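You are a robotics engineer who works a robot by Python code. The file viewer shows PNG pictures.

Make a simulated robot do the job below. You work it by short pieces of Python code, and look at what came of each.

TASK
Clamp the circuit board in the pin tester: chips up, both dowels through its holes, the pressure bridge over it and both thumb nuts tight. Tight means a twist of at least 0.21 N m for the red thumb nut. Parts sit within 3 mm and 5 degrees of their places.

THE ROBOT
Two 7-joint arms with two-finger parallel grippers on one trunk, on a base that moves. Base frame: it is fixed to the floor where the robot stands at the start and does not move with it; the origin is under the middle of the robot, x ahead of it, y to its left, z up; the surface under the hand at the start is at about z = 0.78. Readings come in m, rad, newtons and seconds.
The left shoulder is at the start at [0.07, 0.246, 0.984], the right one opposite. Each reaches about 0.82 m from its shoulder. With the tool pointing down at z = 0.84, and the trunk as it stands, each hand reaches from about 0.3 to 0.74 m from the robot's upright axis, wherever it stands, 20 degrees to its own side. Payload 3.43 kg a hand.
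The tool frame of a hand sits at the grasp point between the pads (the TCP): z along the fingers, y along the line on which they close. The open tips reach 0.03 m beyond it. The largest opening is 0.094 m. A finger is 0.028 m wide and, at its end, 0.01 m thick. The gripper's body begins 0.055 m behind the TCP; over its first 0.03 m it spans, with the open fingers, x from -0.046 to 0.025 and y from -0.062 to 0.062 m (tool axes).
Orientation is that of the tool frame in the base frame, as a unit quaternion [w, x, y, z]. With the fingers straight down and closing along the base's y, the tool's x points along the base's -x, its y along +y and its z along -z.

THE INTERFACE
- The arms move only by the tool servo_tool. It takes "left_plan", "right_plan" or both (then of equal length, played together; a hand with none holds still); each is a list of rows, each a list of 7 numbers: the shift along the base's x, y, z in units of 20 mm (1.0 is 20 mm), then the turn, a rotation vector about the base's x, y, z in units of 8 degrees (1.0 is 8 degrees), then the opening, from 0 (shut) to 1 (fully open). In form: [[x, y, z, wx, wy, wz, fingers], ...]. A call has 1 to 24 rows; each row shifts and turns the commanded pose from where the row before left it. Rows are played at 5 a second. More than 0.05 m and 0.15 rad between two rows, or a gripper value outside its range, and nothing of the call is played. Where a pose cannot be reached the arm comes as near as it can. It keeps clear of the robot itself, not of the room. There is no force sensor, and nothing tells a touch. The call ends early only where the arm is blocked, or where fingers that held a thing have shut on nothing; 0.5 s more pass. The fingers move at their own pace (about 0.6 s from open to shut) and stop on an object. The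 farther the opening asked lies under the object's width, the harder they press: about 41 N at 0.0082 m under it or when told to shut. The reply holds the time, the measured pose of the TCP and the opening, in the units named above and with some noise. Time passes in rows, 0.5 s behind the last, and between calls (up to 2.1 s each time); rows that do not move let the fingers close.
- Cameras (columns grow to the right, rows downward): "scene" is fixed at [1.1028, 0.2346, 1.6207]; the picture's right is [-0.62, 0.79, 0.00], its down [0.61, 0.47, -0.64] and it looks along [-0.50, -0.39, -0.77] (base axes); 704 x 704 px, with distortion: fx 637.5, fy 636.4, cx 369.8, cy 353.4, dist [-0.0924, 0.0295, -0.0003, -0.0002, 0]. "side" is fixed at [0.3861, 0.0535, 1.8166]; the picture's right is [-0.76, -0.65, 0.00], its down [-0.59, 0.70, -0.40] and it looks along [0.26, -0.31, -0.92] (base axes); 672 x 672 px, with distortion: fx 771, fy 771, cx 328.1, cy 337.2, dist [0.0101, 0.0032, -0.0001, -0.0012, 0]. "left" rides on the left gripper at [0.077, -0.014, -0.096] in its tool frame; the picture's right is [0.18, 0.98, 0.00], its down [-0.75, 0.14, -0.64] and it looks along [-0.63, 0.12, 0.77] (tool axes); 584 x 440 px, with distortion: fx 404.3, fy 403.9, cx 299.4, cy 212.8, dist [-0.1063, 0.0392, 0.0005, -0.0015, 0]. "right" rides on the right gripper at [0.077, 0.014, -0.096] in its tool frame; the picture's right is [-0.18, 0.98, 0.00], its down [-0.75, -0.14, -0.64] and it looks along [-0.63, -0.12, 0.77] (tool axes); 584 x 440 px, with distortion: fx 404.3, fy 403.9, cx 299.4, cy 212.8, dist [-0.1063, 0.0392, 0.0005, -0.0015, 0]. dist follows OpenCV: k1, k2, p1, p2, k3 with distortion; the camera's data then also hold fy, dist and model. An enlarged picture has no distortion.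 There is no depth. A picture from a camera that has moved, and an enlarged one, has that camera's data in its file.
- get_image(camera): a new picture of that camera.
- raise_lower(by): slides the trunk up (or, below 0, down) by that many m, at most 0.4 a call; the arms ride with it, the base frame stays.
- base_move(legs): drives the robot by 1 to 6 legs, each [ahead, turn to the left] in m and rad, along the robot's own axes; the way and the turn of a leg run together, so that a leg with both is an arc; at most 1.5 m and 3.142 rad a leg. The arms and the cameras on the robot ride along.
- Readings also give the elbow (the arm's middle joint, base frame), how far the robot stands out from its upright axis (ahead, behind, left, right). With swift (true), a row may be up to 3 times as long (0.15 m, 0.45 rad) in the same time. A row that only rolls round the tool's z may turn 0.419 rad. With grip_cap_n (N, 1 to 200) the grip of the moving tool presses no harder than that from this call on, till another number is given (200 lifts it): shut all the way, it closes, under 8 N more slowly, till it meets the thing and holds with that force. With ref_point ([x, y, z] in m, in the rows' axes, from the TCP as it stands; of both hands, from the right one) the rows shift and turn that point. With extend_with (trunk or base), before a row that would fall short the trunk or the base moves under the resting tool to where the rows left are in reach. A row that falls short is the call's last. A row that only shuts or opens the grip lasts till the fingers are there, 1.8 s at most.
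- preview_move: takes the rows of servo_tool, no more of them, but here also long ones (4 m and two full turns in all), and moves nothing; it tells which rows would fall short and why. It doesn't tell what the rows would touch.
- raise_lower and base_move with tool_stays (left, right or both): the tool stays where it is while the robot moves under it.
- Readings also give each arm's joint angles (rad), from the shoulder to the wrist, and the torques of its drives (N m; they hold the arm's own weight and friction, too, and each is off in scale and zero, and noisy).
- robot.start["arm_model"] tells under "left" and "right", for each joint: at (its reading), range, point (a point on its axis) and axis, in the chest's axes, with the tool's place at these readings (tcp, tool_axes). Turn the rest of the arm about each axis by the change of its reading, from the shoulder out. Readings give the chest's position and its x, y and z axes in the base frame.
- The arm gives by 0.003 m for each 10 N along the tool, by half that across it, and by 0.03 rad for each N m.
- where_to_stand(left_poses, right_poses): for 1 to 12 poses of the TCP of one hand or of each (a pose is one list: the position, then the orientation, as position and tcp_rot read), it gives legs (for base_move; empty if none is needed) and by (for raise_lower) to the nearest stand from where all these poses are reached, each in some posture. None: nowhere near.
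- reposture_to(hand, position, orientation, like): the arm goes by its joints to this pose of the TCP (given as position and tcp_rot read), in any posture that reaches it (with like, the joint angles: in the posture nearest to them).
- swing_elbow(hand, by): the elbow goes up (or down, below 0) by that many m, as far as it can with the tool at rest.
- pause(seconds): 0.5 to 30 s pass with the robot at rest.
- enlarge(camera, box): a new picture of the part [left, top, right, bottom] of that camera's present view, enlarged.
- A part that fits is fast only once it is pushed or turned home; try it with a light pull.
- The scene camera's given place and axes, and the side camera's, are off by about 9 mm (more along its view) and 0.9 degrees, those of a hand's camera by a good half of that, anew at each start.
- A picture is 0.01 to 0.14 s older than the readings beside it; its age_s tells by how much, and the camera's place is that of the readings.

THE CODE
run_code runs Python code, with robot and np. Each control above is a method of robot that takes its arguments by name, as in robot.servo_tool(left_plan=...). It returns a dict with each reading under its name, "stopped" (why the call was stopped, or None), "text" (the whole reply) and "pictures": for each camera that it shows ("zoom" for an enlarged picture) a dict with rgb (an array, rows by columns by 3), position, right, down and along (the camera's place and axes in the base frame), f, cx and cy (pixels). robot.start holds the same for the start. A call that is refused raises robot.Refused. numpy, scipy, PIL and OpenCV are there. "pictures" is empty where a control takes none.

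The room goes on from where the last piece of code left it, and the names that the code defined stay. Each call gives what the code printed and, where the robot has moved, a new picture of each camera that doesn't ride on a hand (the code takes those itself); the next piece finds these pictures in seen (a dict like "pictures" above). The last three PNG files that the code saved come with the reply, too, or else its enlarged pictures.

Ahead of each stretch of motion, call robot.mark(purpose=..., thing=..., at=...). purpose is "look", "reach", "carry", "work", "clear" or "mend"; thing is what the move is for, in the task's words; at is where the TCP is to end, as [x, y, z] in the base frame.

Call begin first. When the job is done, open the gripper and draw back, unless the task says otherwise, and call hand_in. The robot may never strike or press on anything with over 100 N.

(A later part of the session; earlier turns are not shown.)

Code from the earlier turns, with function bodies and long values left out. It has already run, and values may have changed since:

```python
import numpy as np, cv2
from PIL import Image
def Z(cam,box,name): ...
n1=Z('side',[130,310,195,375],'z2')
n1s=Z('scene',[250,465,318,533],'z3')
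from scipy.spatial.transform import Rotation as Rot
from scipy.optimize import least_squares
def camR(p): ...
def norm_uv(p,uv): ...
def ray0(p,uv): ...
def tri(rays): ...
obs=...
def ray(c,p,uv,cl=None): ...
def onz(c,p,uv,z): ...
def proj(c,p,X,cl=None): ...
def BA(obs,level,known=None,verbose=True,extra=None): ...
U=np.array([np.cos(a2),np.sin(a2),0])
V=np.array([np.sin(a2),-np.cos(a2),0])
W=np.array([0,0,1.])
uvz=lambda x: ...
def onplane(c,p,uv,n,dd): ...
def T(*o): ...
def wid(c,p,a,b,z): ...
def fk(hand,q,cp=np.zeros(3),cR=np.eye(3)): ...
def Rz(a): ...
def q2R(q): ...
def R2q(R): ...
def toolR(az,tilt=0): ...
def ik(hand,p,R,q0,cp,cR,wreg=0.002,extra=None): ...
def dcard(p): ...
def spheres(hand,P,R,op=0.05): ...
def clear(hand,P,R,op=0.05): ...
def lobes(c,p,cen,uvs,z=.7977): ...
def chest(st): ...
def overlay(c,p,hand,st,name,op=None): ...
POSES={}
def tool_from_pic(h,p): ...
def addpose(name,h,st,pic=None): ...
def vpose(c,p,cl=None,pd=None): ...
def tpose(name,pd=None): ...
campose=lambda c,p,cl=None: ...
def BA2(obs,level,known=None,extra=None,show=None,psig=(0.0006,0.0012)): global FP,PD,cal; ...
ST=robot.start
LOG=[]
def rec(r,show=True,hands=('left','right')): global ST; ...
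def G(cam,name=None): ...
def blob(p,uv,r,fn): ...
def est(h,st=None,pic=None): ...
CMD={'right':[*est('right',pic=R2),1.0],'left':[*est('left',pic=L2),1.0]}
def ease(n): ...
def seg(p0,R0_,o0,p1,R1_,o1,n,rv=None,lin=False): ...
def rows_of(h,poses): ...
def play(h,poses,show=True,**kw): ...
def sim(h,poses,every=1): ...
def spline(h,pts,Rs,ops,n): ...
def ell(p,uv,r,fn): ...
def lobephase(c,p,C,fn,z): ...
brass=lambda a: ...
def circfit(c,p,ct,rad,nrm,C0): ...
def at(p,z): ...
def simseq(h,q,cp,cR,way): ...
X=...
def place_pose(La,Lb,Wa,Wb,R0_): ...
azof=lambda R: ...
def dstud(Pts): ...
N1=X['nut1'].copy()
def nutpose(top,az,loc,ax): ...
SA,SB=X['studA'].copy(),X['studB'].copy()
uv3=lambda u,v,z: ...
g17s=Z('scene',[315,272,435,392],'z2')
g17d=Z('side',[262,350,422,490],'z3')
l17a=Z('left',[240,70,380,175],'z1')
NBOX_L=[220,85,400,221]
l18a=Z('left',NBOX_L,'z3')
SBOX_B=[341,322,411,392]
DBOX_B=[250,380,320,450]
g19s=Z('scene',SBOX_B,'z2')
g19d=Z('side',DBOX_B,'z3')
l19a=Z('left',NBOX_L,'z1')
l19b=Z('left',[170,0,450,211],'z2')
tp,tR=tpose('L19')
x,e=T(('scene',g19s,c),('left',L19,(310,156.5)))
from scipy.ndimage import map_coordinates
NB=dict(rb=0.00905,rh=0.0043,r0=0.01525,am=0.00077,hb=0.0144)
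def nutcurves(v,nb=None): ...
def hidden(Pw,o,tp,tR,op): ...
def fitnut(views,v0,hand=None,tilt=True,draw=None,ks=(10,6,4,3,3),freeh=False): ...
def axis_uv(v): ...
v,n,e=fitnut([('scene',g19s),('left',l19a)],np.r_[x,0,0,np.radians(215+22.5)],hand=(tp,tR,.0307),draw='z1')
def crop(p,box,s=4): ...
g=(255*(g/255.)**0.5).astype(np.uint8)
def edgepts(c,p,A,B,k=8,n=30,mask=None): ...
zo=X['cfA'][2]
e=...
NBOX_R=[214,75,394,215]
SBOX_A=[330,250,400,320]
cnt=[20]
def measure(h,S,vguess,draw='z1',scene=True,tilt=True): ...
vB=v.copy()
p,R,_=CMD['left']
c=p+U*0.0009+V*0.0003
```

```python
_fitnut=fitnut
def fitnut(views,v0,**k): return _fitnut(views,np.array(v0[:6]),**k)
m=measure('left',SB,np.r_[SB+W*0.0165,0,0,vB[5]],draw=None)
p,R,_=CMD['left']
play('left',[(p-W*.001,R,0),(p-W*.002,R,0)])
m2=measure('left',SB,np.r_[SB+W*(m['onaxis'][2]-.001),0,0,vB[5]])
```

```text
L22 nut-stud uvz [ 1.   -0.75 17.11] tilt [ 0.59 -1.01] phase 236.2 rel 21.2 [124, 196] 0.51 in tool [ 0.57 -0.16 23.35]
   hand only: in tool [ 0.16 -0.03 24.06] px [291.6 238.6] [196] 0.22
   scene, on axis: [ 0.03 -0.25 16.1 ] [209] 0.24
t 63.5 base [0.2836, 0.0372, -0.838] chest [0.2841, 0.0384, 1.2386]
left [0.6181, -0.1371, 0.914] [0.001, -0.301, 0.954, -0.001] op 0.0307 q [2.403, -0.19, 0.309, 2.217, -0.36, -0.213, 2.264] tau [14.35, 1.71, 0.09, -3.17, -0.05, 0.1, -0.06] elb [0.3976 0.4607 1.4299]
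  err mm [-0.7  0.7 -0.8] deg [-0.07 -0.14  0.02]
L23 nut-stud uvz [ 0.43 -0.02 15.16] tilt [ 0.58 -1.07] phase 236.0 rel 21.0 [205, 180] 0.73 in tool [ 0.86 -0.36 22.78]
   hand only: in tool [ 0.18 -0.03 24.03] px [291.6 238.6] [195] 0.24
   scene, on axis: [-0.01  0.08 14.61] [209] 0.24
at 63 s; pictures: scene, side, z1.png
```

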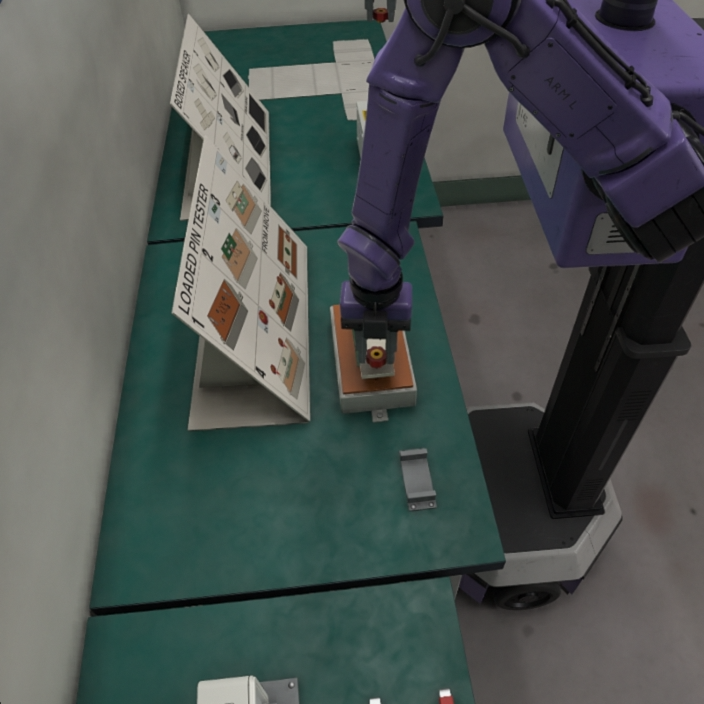

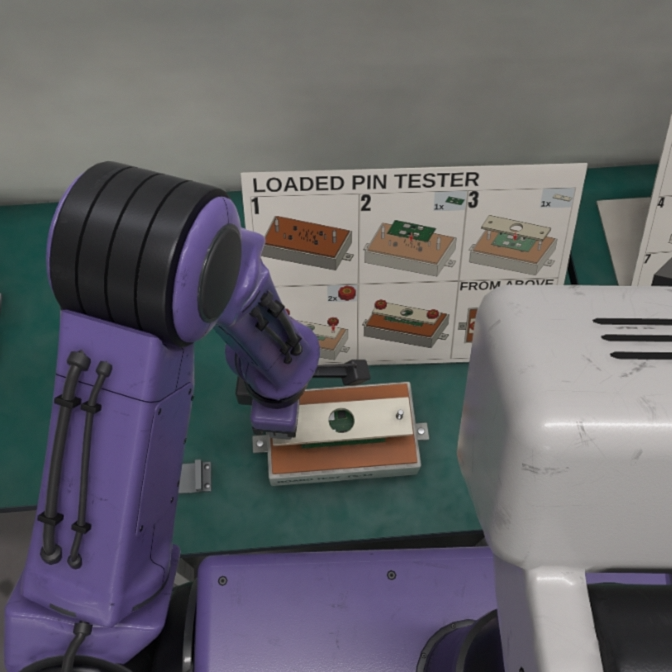

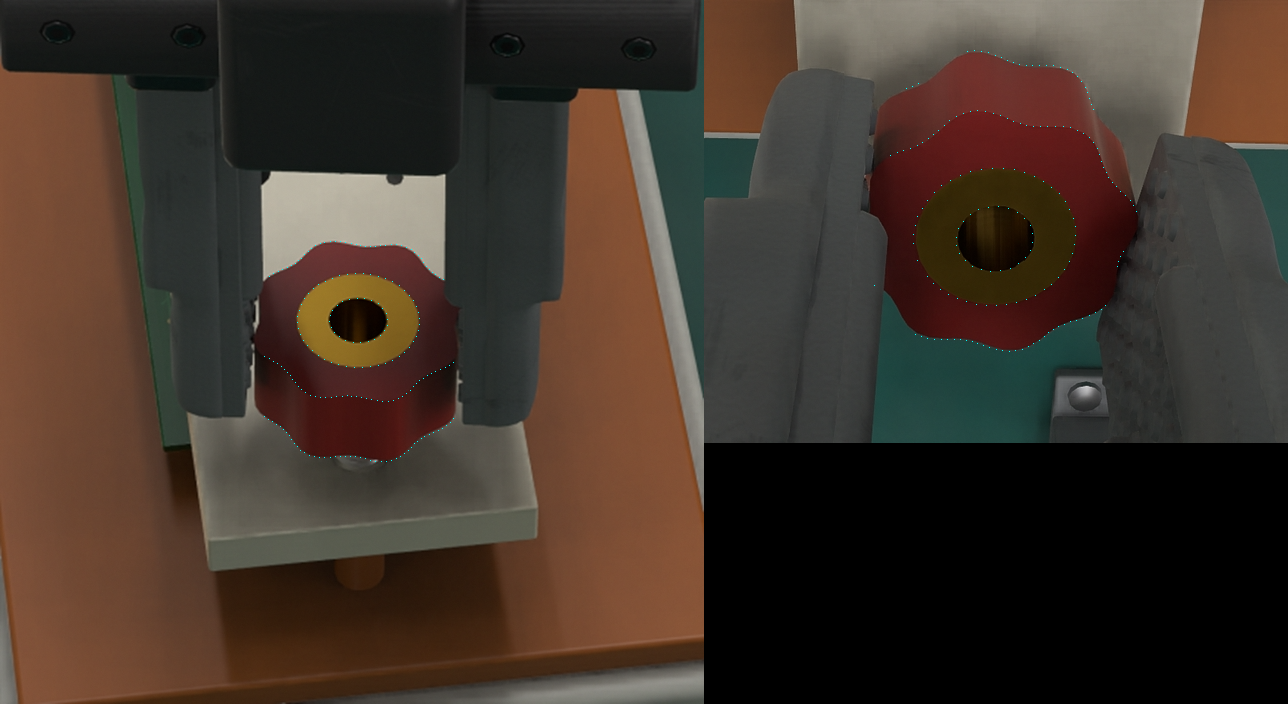

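```python
def roll(h,deg,dz=0,op=None,dxy=np.zeros(3),rate=23.5):
    p,R,o=CMD[h];o=o if op is None else op
    n=int(np.ceil(abs(deg)/rate+0.9));w=np.r_[0.55,np.ones(max(n-2,0)),0.55];s=np.cumsum(w)/w.sum()
    return [(p+(W*dz+dxy)*a,Rz(np.radians(deg*a))@R,o) for a in s]
path=roll('left',-285,-0.003,rate=19);print(len(path))
try:
    play('left',path)
except robot.Refused as ex: print('refused',ex)
m=measure('left',SB,np.r_[est('left')[0]-W*.024,0,0,vB[5]+np.radians(azof(CMD['left'][1])-215)],scene=False)
G('left','z2');_=Z('side',DBOX_B,'z3')
```

```text
16
t 67.1 base [0.2836, 0.0372, -0.838] chest [0.2835, 0.0374, 1.2389]
left [0.6177, -0.137, 0.9105] [0.0, 0.819, -0.573, -0.002] op 0.0307 q [2.025, 0.511, 0.665, 2.208, -1.363, -0.942, -1.747] tau [15.65, 0.04, 6.52, -1.18, -0.16, -0.85, -0.05] elb [0.5854 0.5015 1.334 ]
  err mm [-1.   0.2 -1.3] deg [0.13 0.19 0.04]
L24 nut-stud uvz [ 0.66 -0.93  9.74] tilt [0.03 0.05] phase -48.6 rel 21.4 [195] 0.24 in tool [ 0.1  -0.06 24.33]
   hand only: in tool [ 0.11 -0.06 24.32] px [291.1 237.8] [195] 0.24
at 67 s; pictures: scene, side, z1.png, z2.png, z3.png
```

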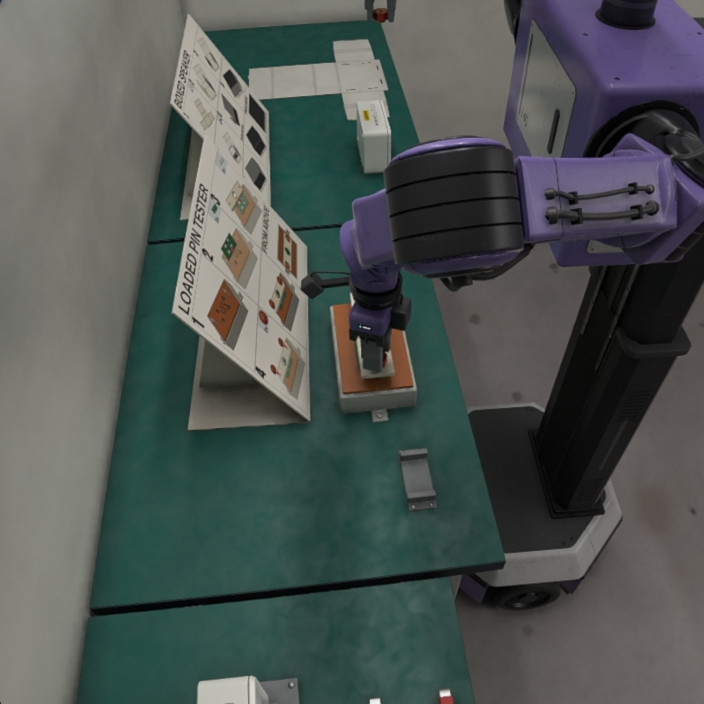

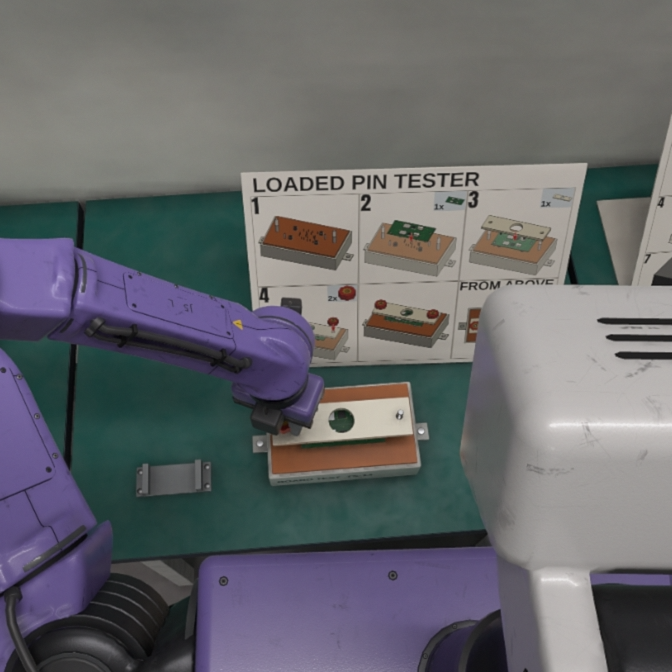

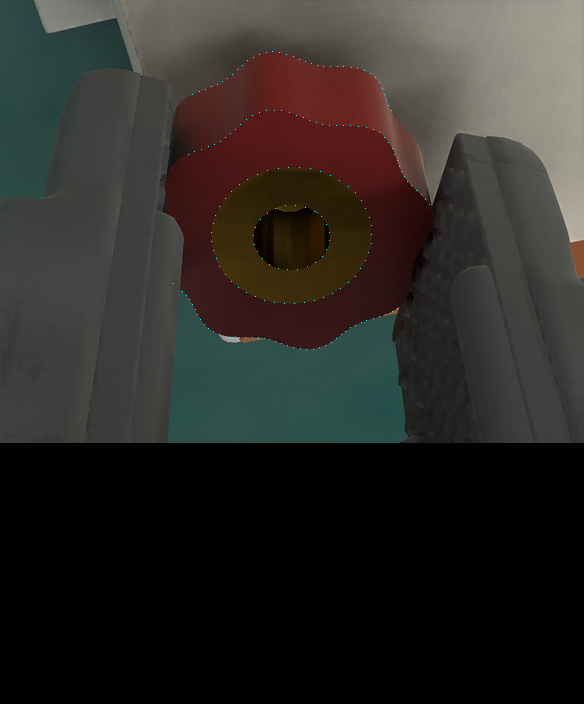

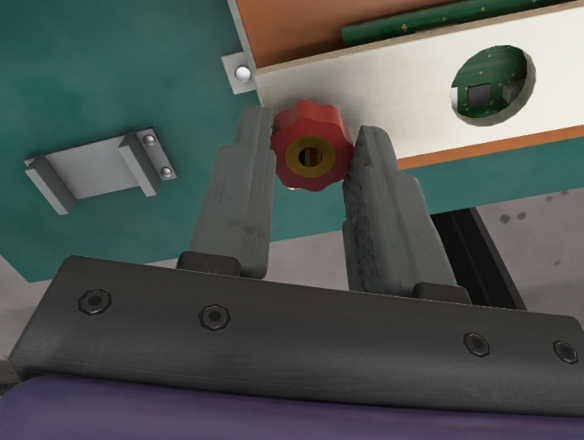

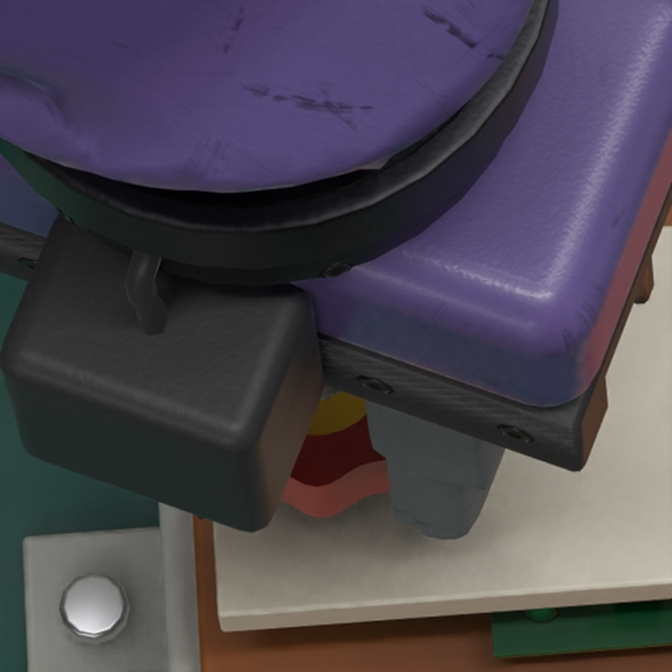

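```python
play('left',roll('left',-62,-0.001,rate=19,dxy=V*0.0003-U*0.0002))
m=measure('left',SB,np.r_[est('left')[0]-W*.024,0,0,vB[5]+np.radians(azof(CMD['left'][1])-215)])
```

```text
t 68.7 base [0.2836, 0.0372, -0.838] chest [0.2836, 0.0374, 1.2389]
left [0.618, -0.1371, 0.9103] [0.001, -0.405, 0.914, 0.002] op 0.0304 q [1.955, 0.579, 0.733, 2.208, -1.384, -1.042, -2.806] tau [15.87, 0.42, 7.05, -1.17, -0.16, -1.11, -0.09] elb [0.6032 0.5024 1.3133]
  err mm [-0.8  0.8 -0.7] deg [ 0.26 -0.01 -0.2 ]
L25 nut-stud uvz [ 0.3   0.02 10.75] tilt [ 0.26 -0.48] phase -111.0 rel 21.3 [195, 193] 0.51 in tool [ 0.71 -0.32 23.23]
   hand only: in tool [ 0.09 -0.06 24.37] px [291.1 237.7] [193] 0.23
   scene, on axis: [-0.01  0.05 10.37] [193] 0.24
at 69 s; pictures: scene, side, z1.png
```

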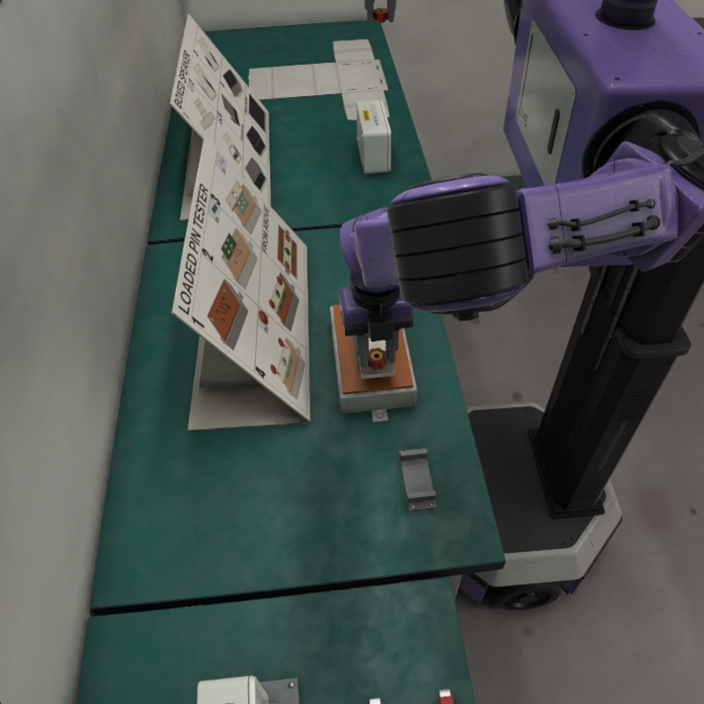

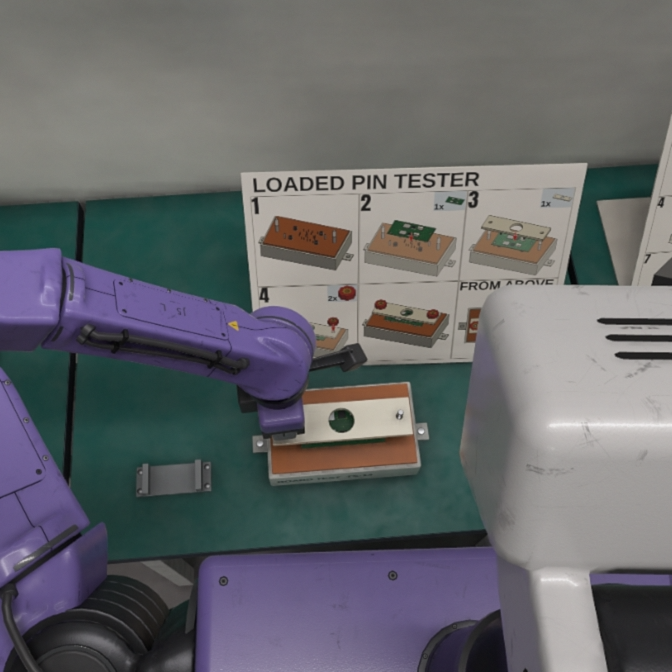

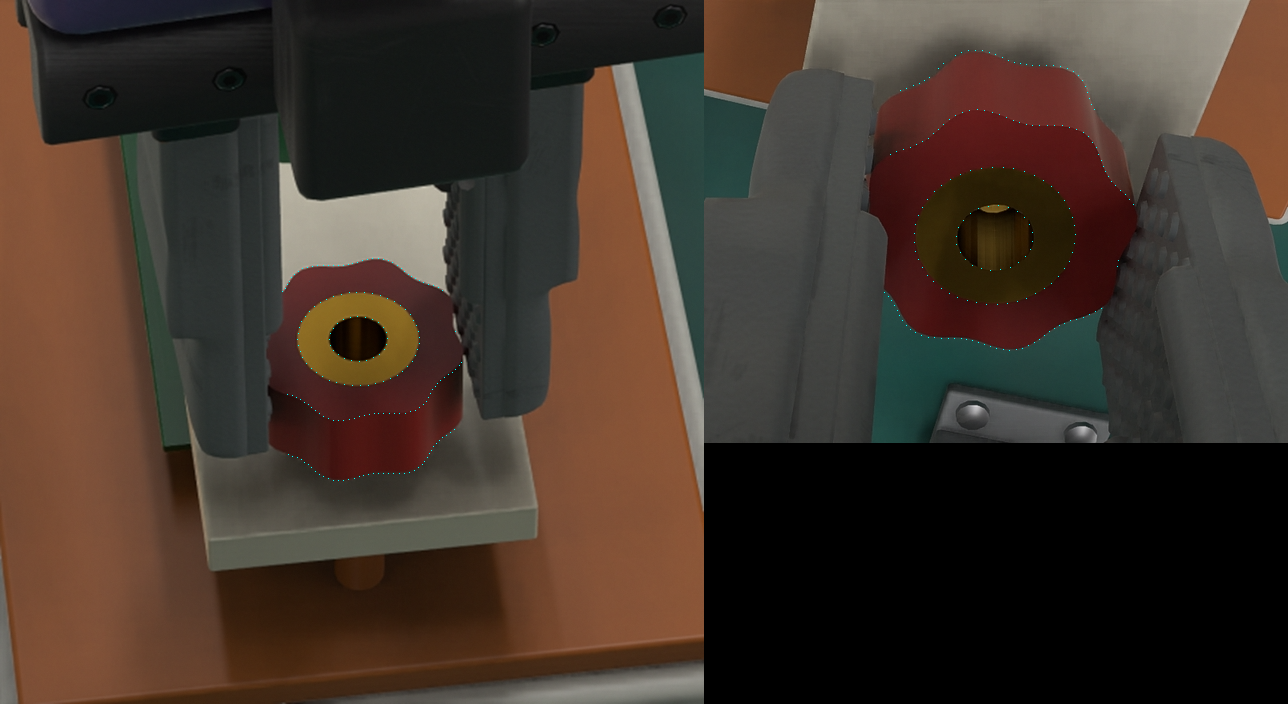

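```python
p,R,_=CMD['left'];CMD['left'][2]=0.45
path=[(p,R,.45)]+roll('left',360,-0.008,rate=23.5)
play('left',path)
m=measure('left',SB,np.r_[SB+W*0.009,0,0,m['v'][5]])
```

```text
t 73.2 base [0.2836, 0.0372, -0.838] chest [0.2818, 0.0362, 1.2377]
left [0.6185, -0.1373, 0.9023] [0.002, -0.409, 0.913, 0.0] op 0.0428 q [2.363, -0.213, 0.295, 2.197, -0.374, -0.185, 2.501] tau [15.45, 1.96, 0.17, -1.99, 0.0, 0.13, 0.02] elb [0.3912 0.4687 1.4167]
  err mm [-1.5 -0.1 -1.1] deg [ 0.09 -0.21  0.26]
L26 nut-stud uvz [-0.33 -0.33 10.11] tilt [ 0.36 -0.17] phase -110.9 rel 20.8 [185, 240] 0.52 in tool [ 0.83 -0.16 15.63]
   hand only: in tool [ 0.52 -0.04 16.13] px [293.6 275.5] [242] 0.24
   scene, on axis: [-0.01  0.06 10.39] [219] 0.25
at 73 s; pictures: scene, side, z1.png
```

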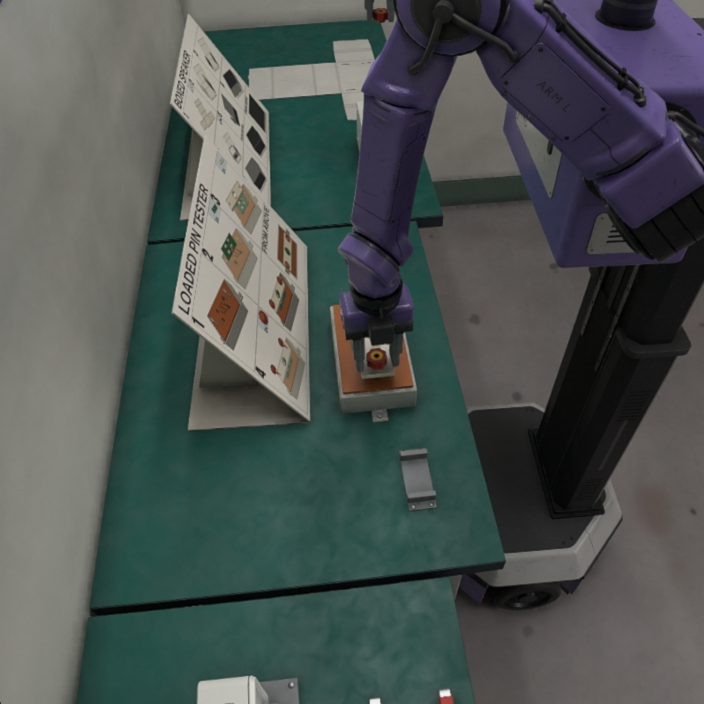

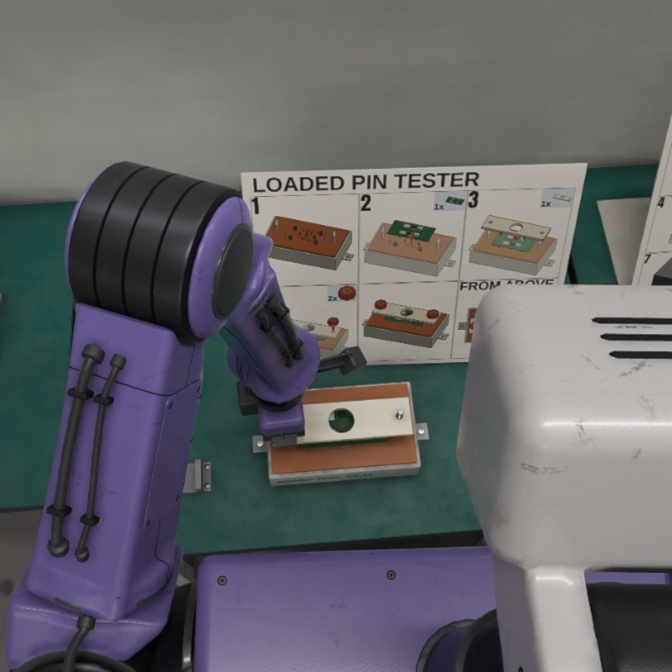

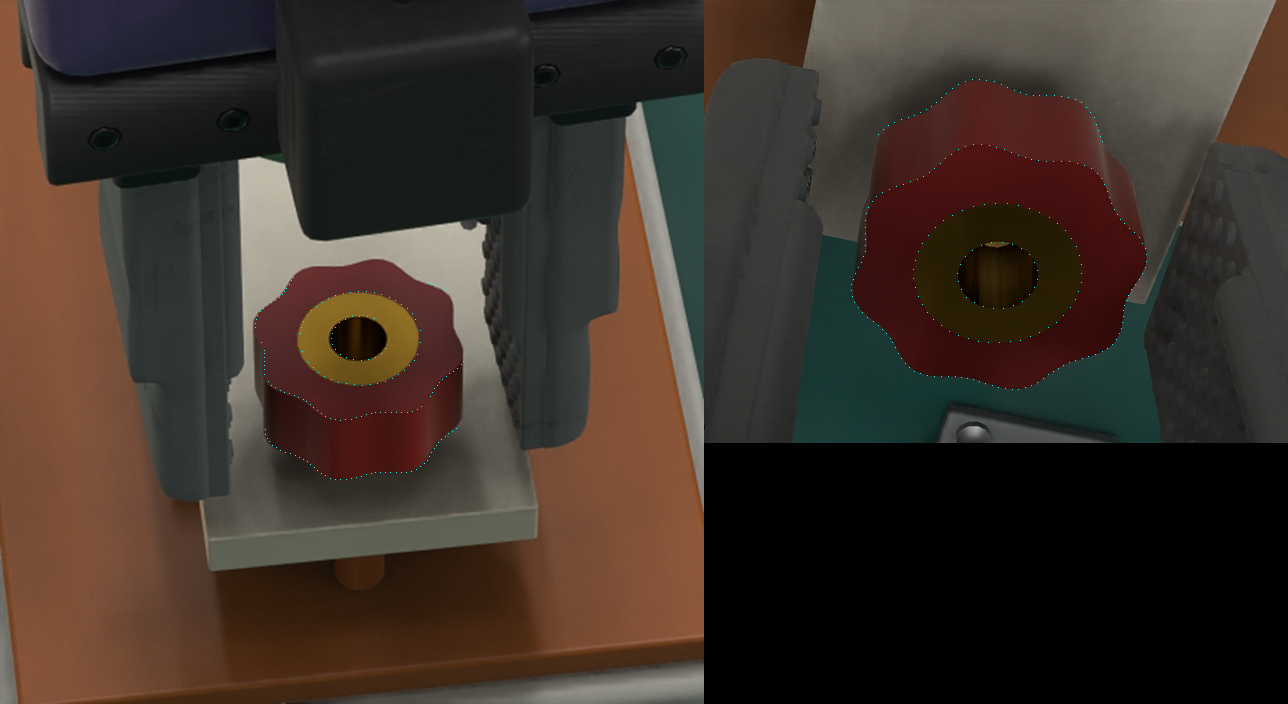

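```python
p,R,_=CMD['left'];p=p+R@np.array([0.0004,0,0]);R=Rz(np.radians(-1.2))@R
hold=[(p,R,.45),(p,R,0),(p,R,0)]
old=CMD['left'];CMD['left']=[p,R,0];st=roll('left',-180,-0.0009,rate=21);CMD['left']=old
play('left',hold+st,grip_cap_n=12)
m=measure('left',SB,np.r_[SB+W*0.0092,0,0,m['v'][5]-np.pi])
```

```text
t 77.4 base [0.2836, 0.0372, -0.838] chest [0.2834, 0.0374, 1.2391]
left [0.6166, -0.1389, 0.9029] [0.0, 0.919, 0.394, -0.001] op 0.0309 q [2.135, 0.311, 0.52, 2.196, -1.342, -0.691, 0.243] tau [16.2, 0.55, 4.44, -2.28, -0.17, -0.86, -0.06] elb [0.5376 0.5082 1.3676]
  err mm [-1.6 -0.2  0.1] deg [-0.05  0.11 -0.39]
L27 nut-stud uvz [-1.39 -0.13  8.07] tilt [0.2  0.12] phase -291.3 rel 22.4 [207, 137] 0.37 in tool [-0.97  0.46 17.31]
   hand only: in tool [ 0.06 -0.09 15.76] px [292.4 280.8] [198] 0.25
   scene, on axis: [-0.01  0.06  9.74] [207] 0.24
at 77 s; pictures: scene, side, z1.png
```

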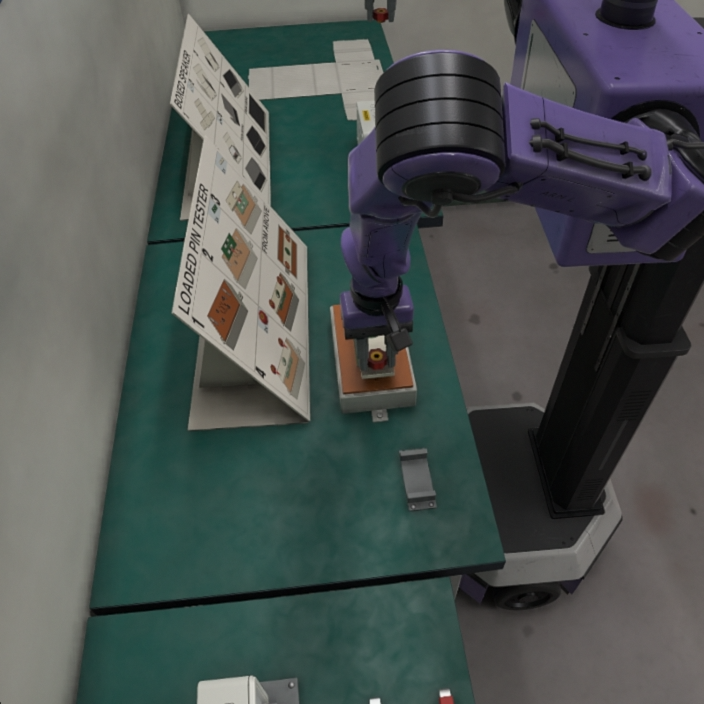

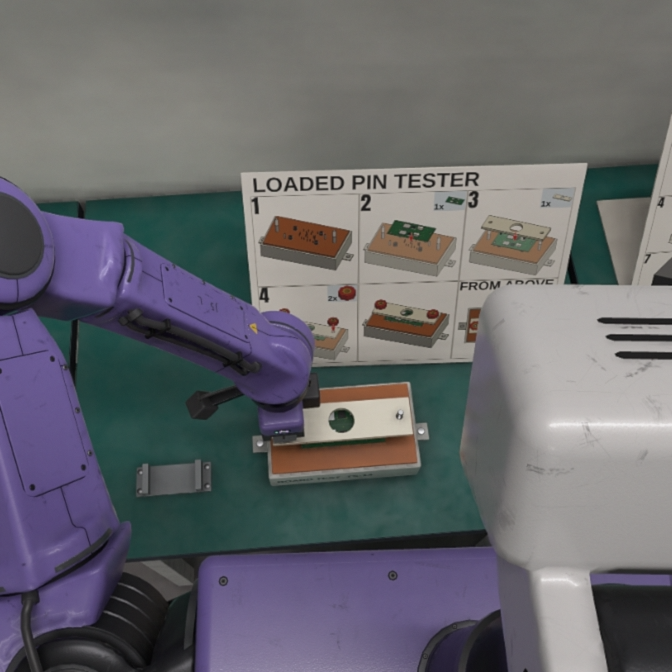

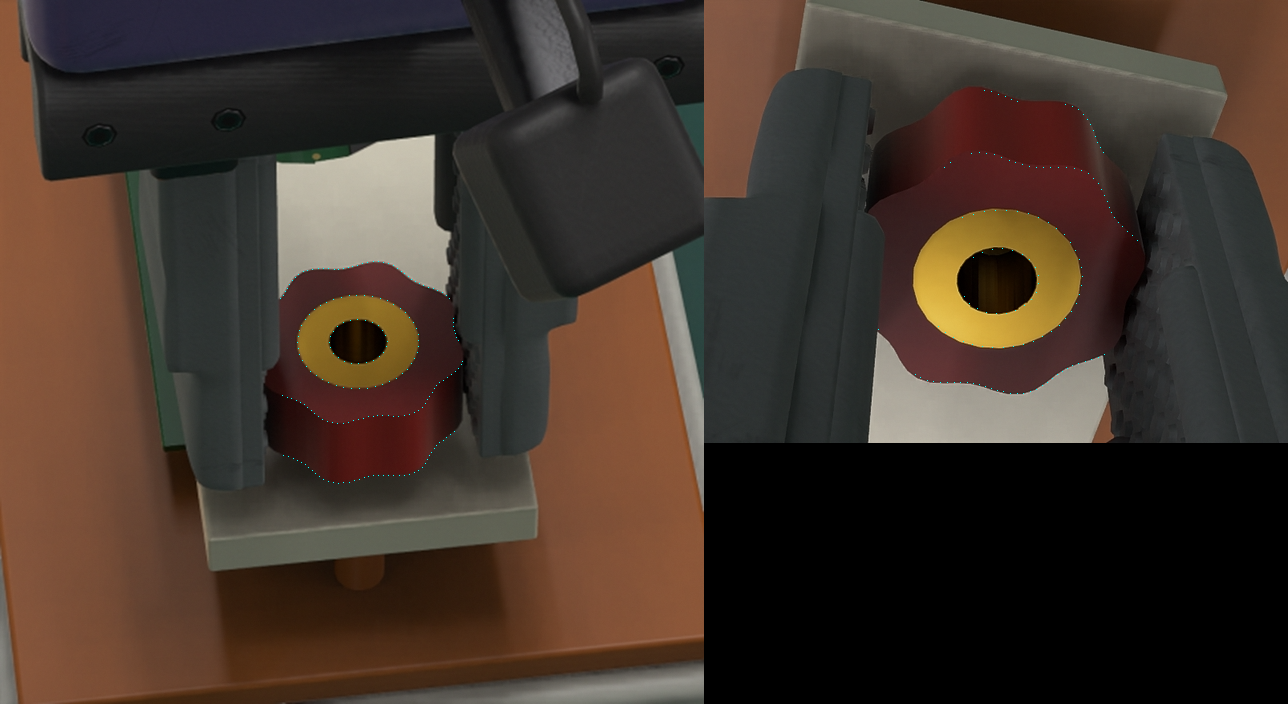

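```python
def edge_y(g,x0,y0,x1,y1,k=9):
    im=cv2.GaussianBlur(np.sqrt(g['rgb'].astype(float)),(0,0),0.8);xs=np.linspace(x0,x1,40);ys=np.linspace(y0,y1,40);s=np.arange(-k,k+.01,.1)
    pr=map_coordinates(im[...,2],[ys[:,None]+s,np.repeat(xs[:,None],len(s),1)],order=3);gg=np.abs(pr[:,10:]-pr[:,:-10]);d=s[5:-5][gg.argmax(1)]
    d=d[np.abs(d-np.median(d))<1];return d.mean()
E0=edge_y(m['g'],225,567.7,525,539)
def bridgeB(g): return round(-(edge_y(g,225,567.7,525,539)-E0)/4.3,2)
def quick(h,S,vg,draw=None):
    g=robot.enlarge(camera='scene',box=SBOX_B if S is SB else SBOX_A)['pictures']['zoom'];tp,tR=est(h);hd=(tp,tR,ST[h+'_opening'])
    vs,n,e=fitnut([('scene',g)],vg,hand=hd,ks=(10,6,4,3,3),tilt=False,draw=draw);o,_=vpose('scene',g);d=vs[:3]-o
    t=((S-o)[:2]@d[:2])/(d[:2]@d[:2]);x=o+d*t
    gb=g if S is SB else robot.enlarge(camera='scene',box=SBOX_B)['pictures']['zoom']
    lag=np.degrees(Rot.from_matrix(tR@CMD[h][1].T).as_rotvec()[2])
    print('t',ST['time'],'nut',np.round(uvz(x-S)*1000,2),'phase',round(np.degrees(vs[5]),1),'rel',round((np.degrees(vs[5])-azof(tR))%45,1),n,e,'bridgeB',bridgeB(gb),'q7',ST[h+'_joint angles'][6],'tau7',ST[h+'_joint torques'][6],'lag',round(lag,2),'op',ST[h+'_opening'])
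    return np.r_[x,0,0,vs[5]]
def grip_turn(h,deg,cap,rate=22):
    p,R,_=CMD[h];old=CMD[h];CMD[h]=[p,R,0];st=roll(h,deg,0.00125*deg/360,rate=rate);CMD[h]=old
    play(h,[(p,R,0),(p,R,0)]+st,show=False,grip_cap_n=cap)
def wind(h,deg,dz=0):
    p,R,_=CMD[h];CMD[h][2]=0.45;play(h,[(p,R,.45)]+roll(h,deg,dz,rate=23.5),show=False)
def adv(v,deg): w=v.copy();w[2]+=0.00125*deg/360;w[5]+=np.radians(deg);return w
vB=np.r_[SB+W*m['onaxis'][2],0,0,m['v'][5]]
play('left',roll('left',-177,-0.0004,rate=22),show=False);vB=quick('left',SB,adv(vB,-177))
for i in range(2):
    wind('left',360);grip_turn('left',-360,12)
    z0=vB[2];vB=quick('left',SB,adv(vB,-360),'z1')
    if abs(vB[2]-z0+0.00125)>0.0002 or abs(ST['left_joint torques'][6])>0.2: break
```

```text
t 80.2 nut [-0.01  0.05  9.15] phase -467.9 rel 22.5 [169] 0.24 bridgeB 0.0 q7 -2.766 tau7 0.03 lag -0.26 op 0.0309
t 90.5 nut [-0.01  0.05  7.91] phase -827.8 rel 22.7 [166] 0.25 bridgeB 0.0 q7 -2.772 tau7 -0.06 lag -0.26 op 0.0308
t 100.2 nut [-0.01  0.05  6.65] phase -1187.5 rel 22.7 [159] 0.24 bridgeB 0.0 q7 -2.766 tau7 -0.07 lag -0.0 op 0.0311
at 100 s; pictures: scene, side, z1.png
```

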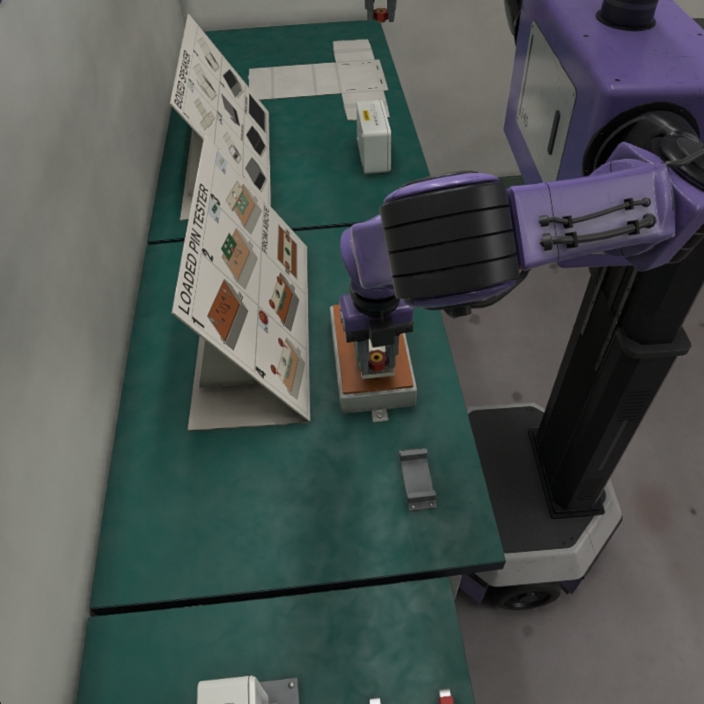

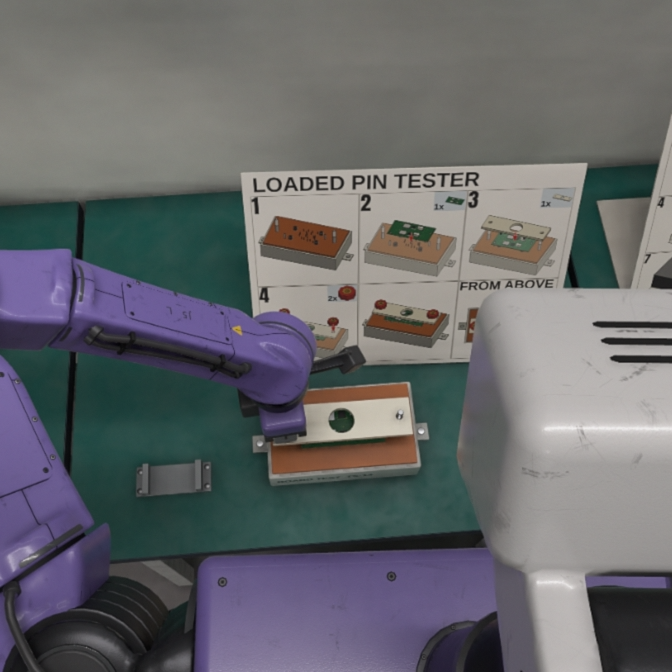

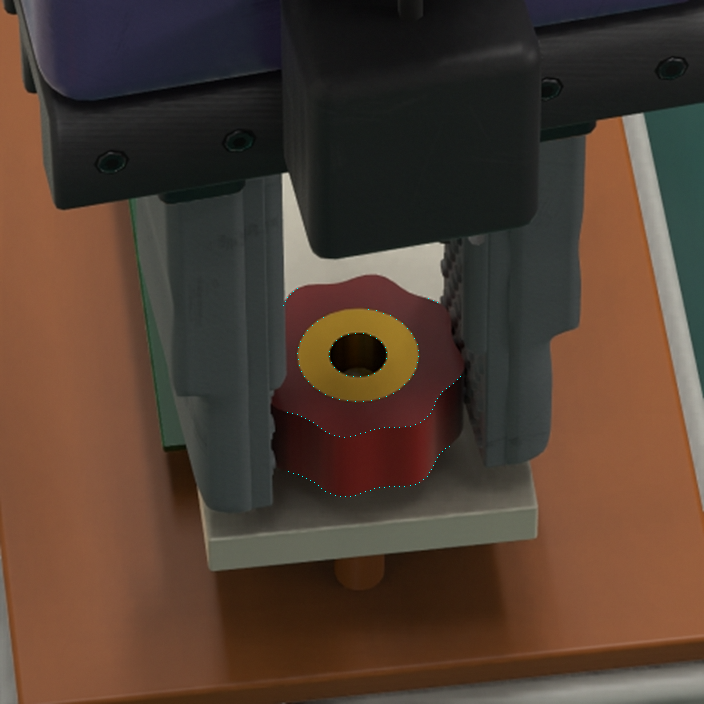

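```python
wind('left',360);print('open: tau7',ST['left_joint torques'][6]);grip_turn('left',-180,12,rate=19)
vB=quick('left',SB,adv(vB,-180),'z1')
print('free tau7 left',np.round([l['left_joint torques'][6] for l in LOG],2))
print('tau7 right',np.round([l['right_joint torques'][6] for l in LOG],2))
```

```text
open: tau7 -0.02
t 108.7 nut [-0.01  0.06  6.01] phase -1367.8 rel 22.8 [190] 0.24 bridgeB -0.0 q7 0.311 tau7 -0.09 lag -0.36 op 0.0311
free tau7 left [ 0.02 -0.03 -0.04 -0.05  0.05 -0.02 -0.02 -0.05 -0.03 -0.05 -0.03  0.02  0.01 -0.04 -0.04  0.01 -0.02 -0.04 -0.06 -0.02  0.01  0.02 -0.06 -0.05
 -0.09  0.02 -0.06  0.03 -0.06 -0.06  0.02 -0.07 -0.02 -0.09]
tau7 right [ 0.09  0.04  0.08  0.   -0.02  0.02  0.07  0.04  0.05  0.05  0.03  0.05  0.04  0.04  0.02  0.06  0.04  0.03  0.07  0.04  0.03  0.04  0.04  0.04
  0.05  0.04  0.04  0.04  0.04  0.05  0.03  0.02  0.05  0.05]
at 109 s; pictures: scene, side, z1.png
```

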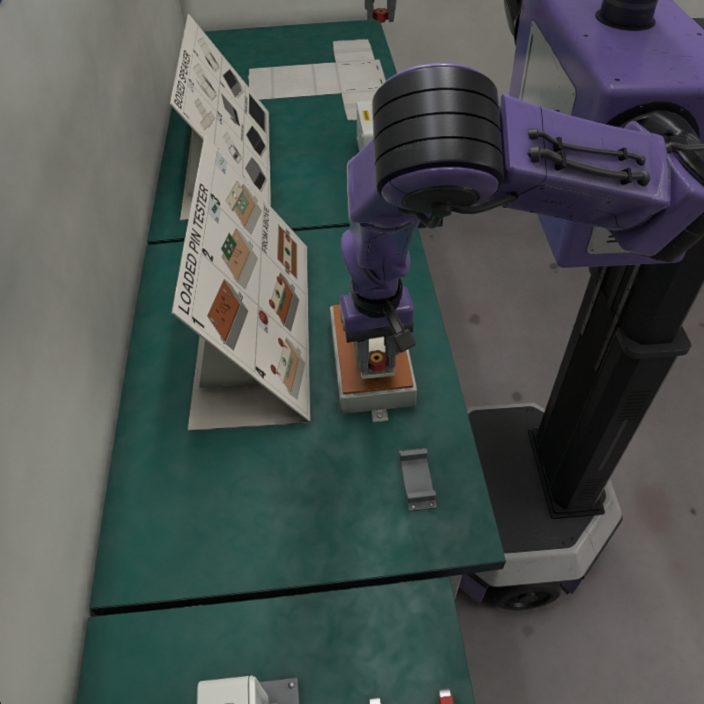

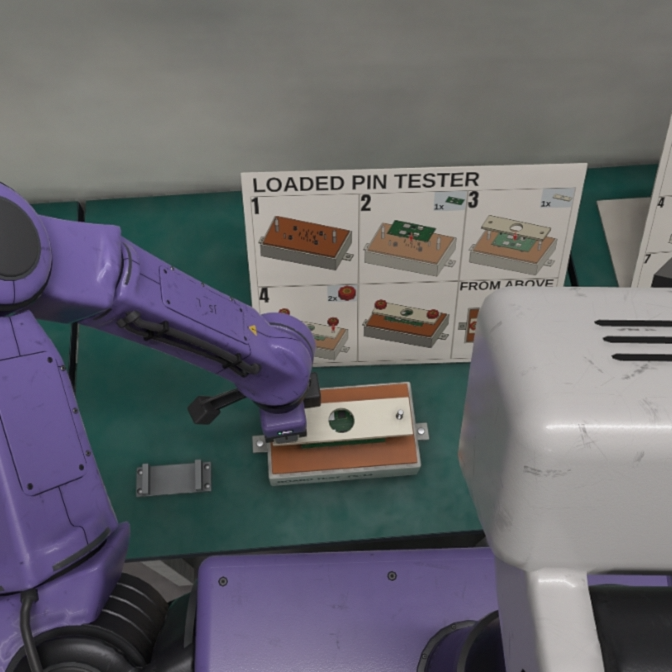

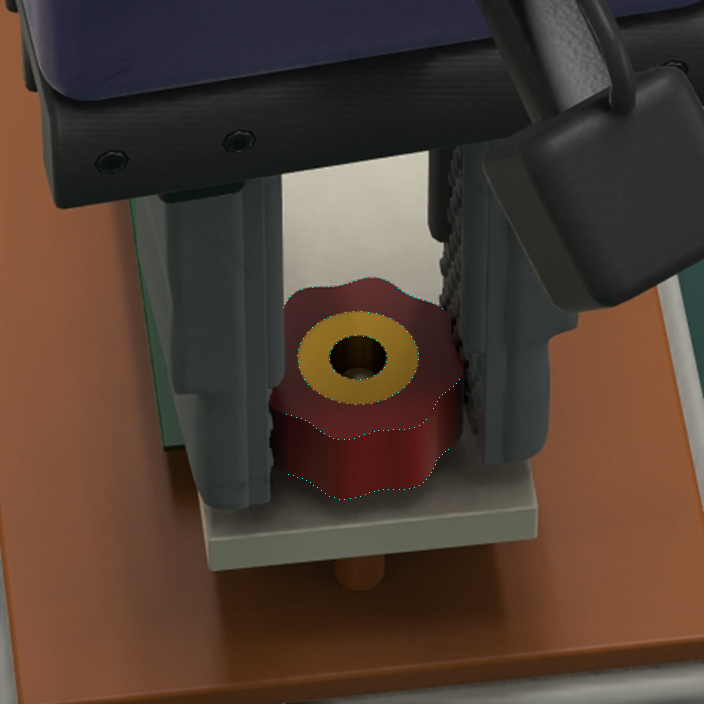

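```python
def inhand(h,locz=0.0158,draw=None,rel0=22.5):
    a=robot.enlarge(camera=h,box=NBOX_L if h=='left' else NBOX_R)['pictures']['zoom'];tp,tR=est(h,pic=a);POSES['tmp']=(h,tp,tR);a['pose']='tmp'
    v,n,e=fitnut([(h,a)],np.r_[tp+tR@np.array([0,0,locz]),0,0,np.radians(azof(tR)+rel0)],hand=(tp,tR,ST[h+'_opening']),ks=(14,10,6,4,3),tilt=False,draw=draw)
    g=robot.enlarge(camera='scene',box=SBOX_B)['pictures']['zoom'];b=bridgeB(g)
    lag=np.degrees(Rot.from_matrix(tR@CMD[h][1].T).as_rotvec()[2]);rel=(np.degrees(v[5])-azof(tR))%45
    print('t',ST['time'],'az',round(azof(tR),1),'rel',round(rel,1),'loc',np.round((v[:3]-tp)@tR*1000,1),e,'bridgeB',b,'q7',ST[h+'_joint angles'][6],'tau7',ST[h+'_joint torques'][6],'lag',round(lag,2),'op',ST[h+'_opening'])
    return rel,b,g
for i in range(6):
    play('left',roll('left',-30,-0.0001,rate=15),show=False)
    rel,b,g=inhand('left',draw='z1')
    if ST['left_joint torques'][6]<-0.16 or abs(b)>0.06 or abs(rel-22.7)>2: break
Image.fromarray(g['rgb']).save('z2.png')
```

```text
t 109.7 az 19.5 rel 22.9 loc [ 0.6 -0.1 15.6] 0.24 bridgeB 0.0 q7 -0.194 tau7 -0.02 lag -0.27 op 0.0311
t 110.8 az -10.5 rel 22.8 loc [ 0.6 -0.1 15.6] 0.25 bridgeB -0.11 q7 -0.707 tau7 -0.03 lag -0.26 op 0.0311
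at 111 s; pictures: scene, side, z1.png, z2.png
```

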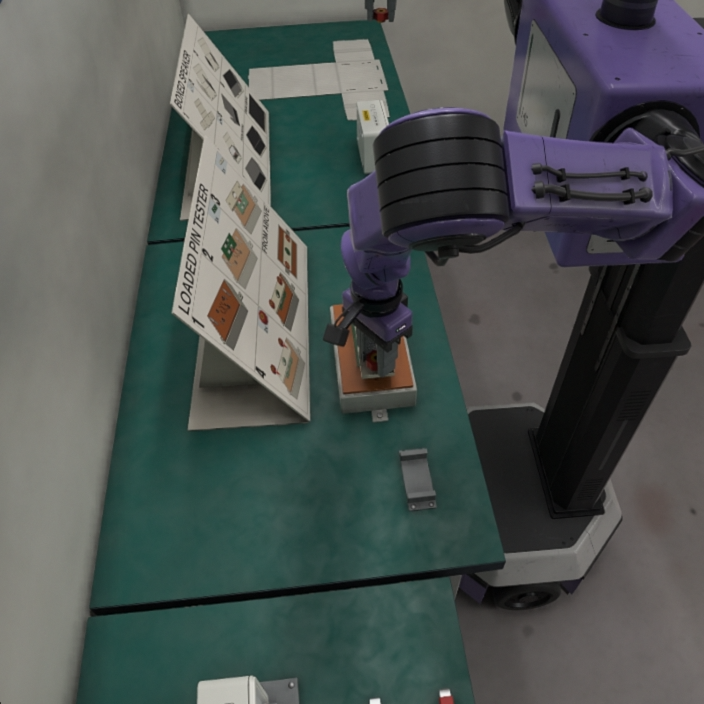

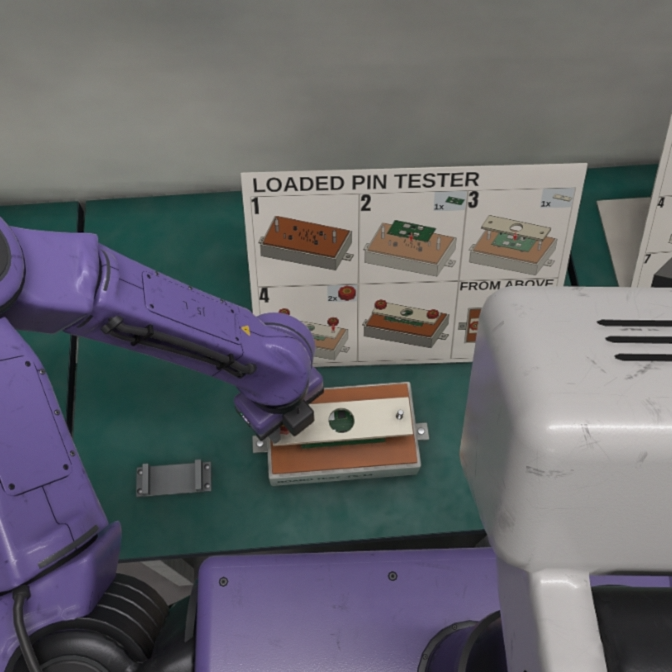

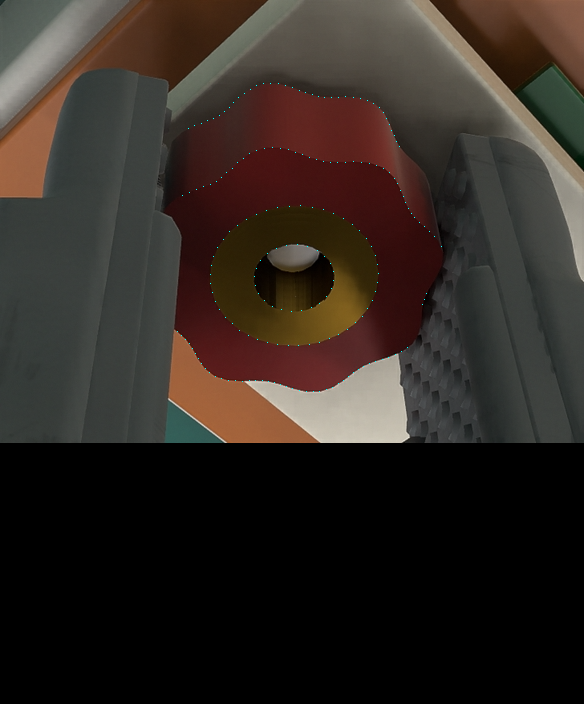

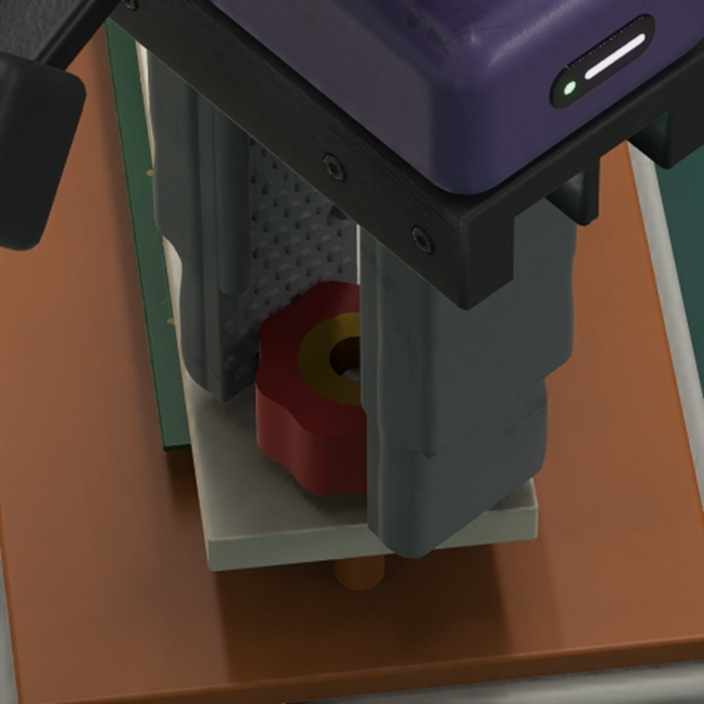

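```python
def bridge_state():
    g=robot.enlarge(camera='scene',box=SBOX_B)['pictures']['zoom'];d=robot.enlarge(camera='side',box=[262,350,422,490])['pictures']['zoom']
    e=lambda p,q,*a:round(edge_y(p,*a,k=4)-edge_y(q,*a,k=4),2)
    print('scene B end px',e(g,m['g'],220,568.2,300,560.5),e(g,m['g'],470,544.3,528,538.7),'| side far edge A',e(d,g17d,520,247,605,241),'near A',e(d,g17d,530,408,620,402),'board',e(d,g17d,420,436,510,429.5))
bridge_state()
```

```text
scene B end px 0.35 0.24 | side far edge A -0.12 near A -0.12 board -0.04
at 111 s; pictures: 200_zoom.png, 201_zoom.png
```

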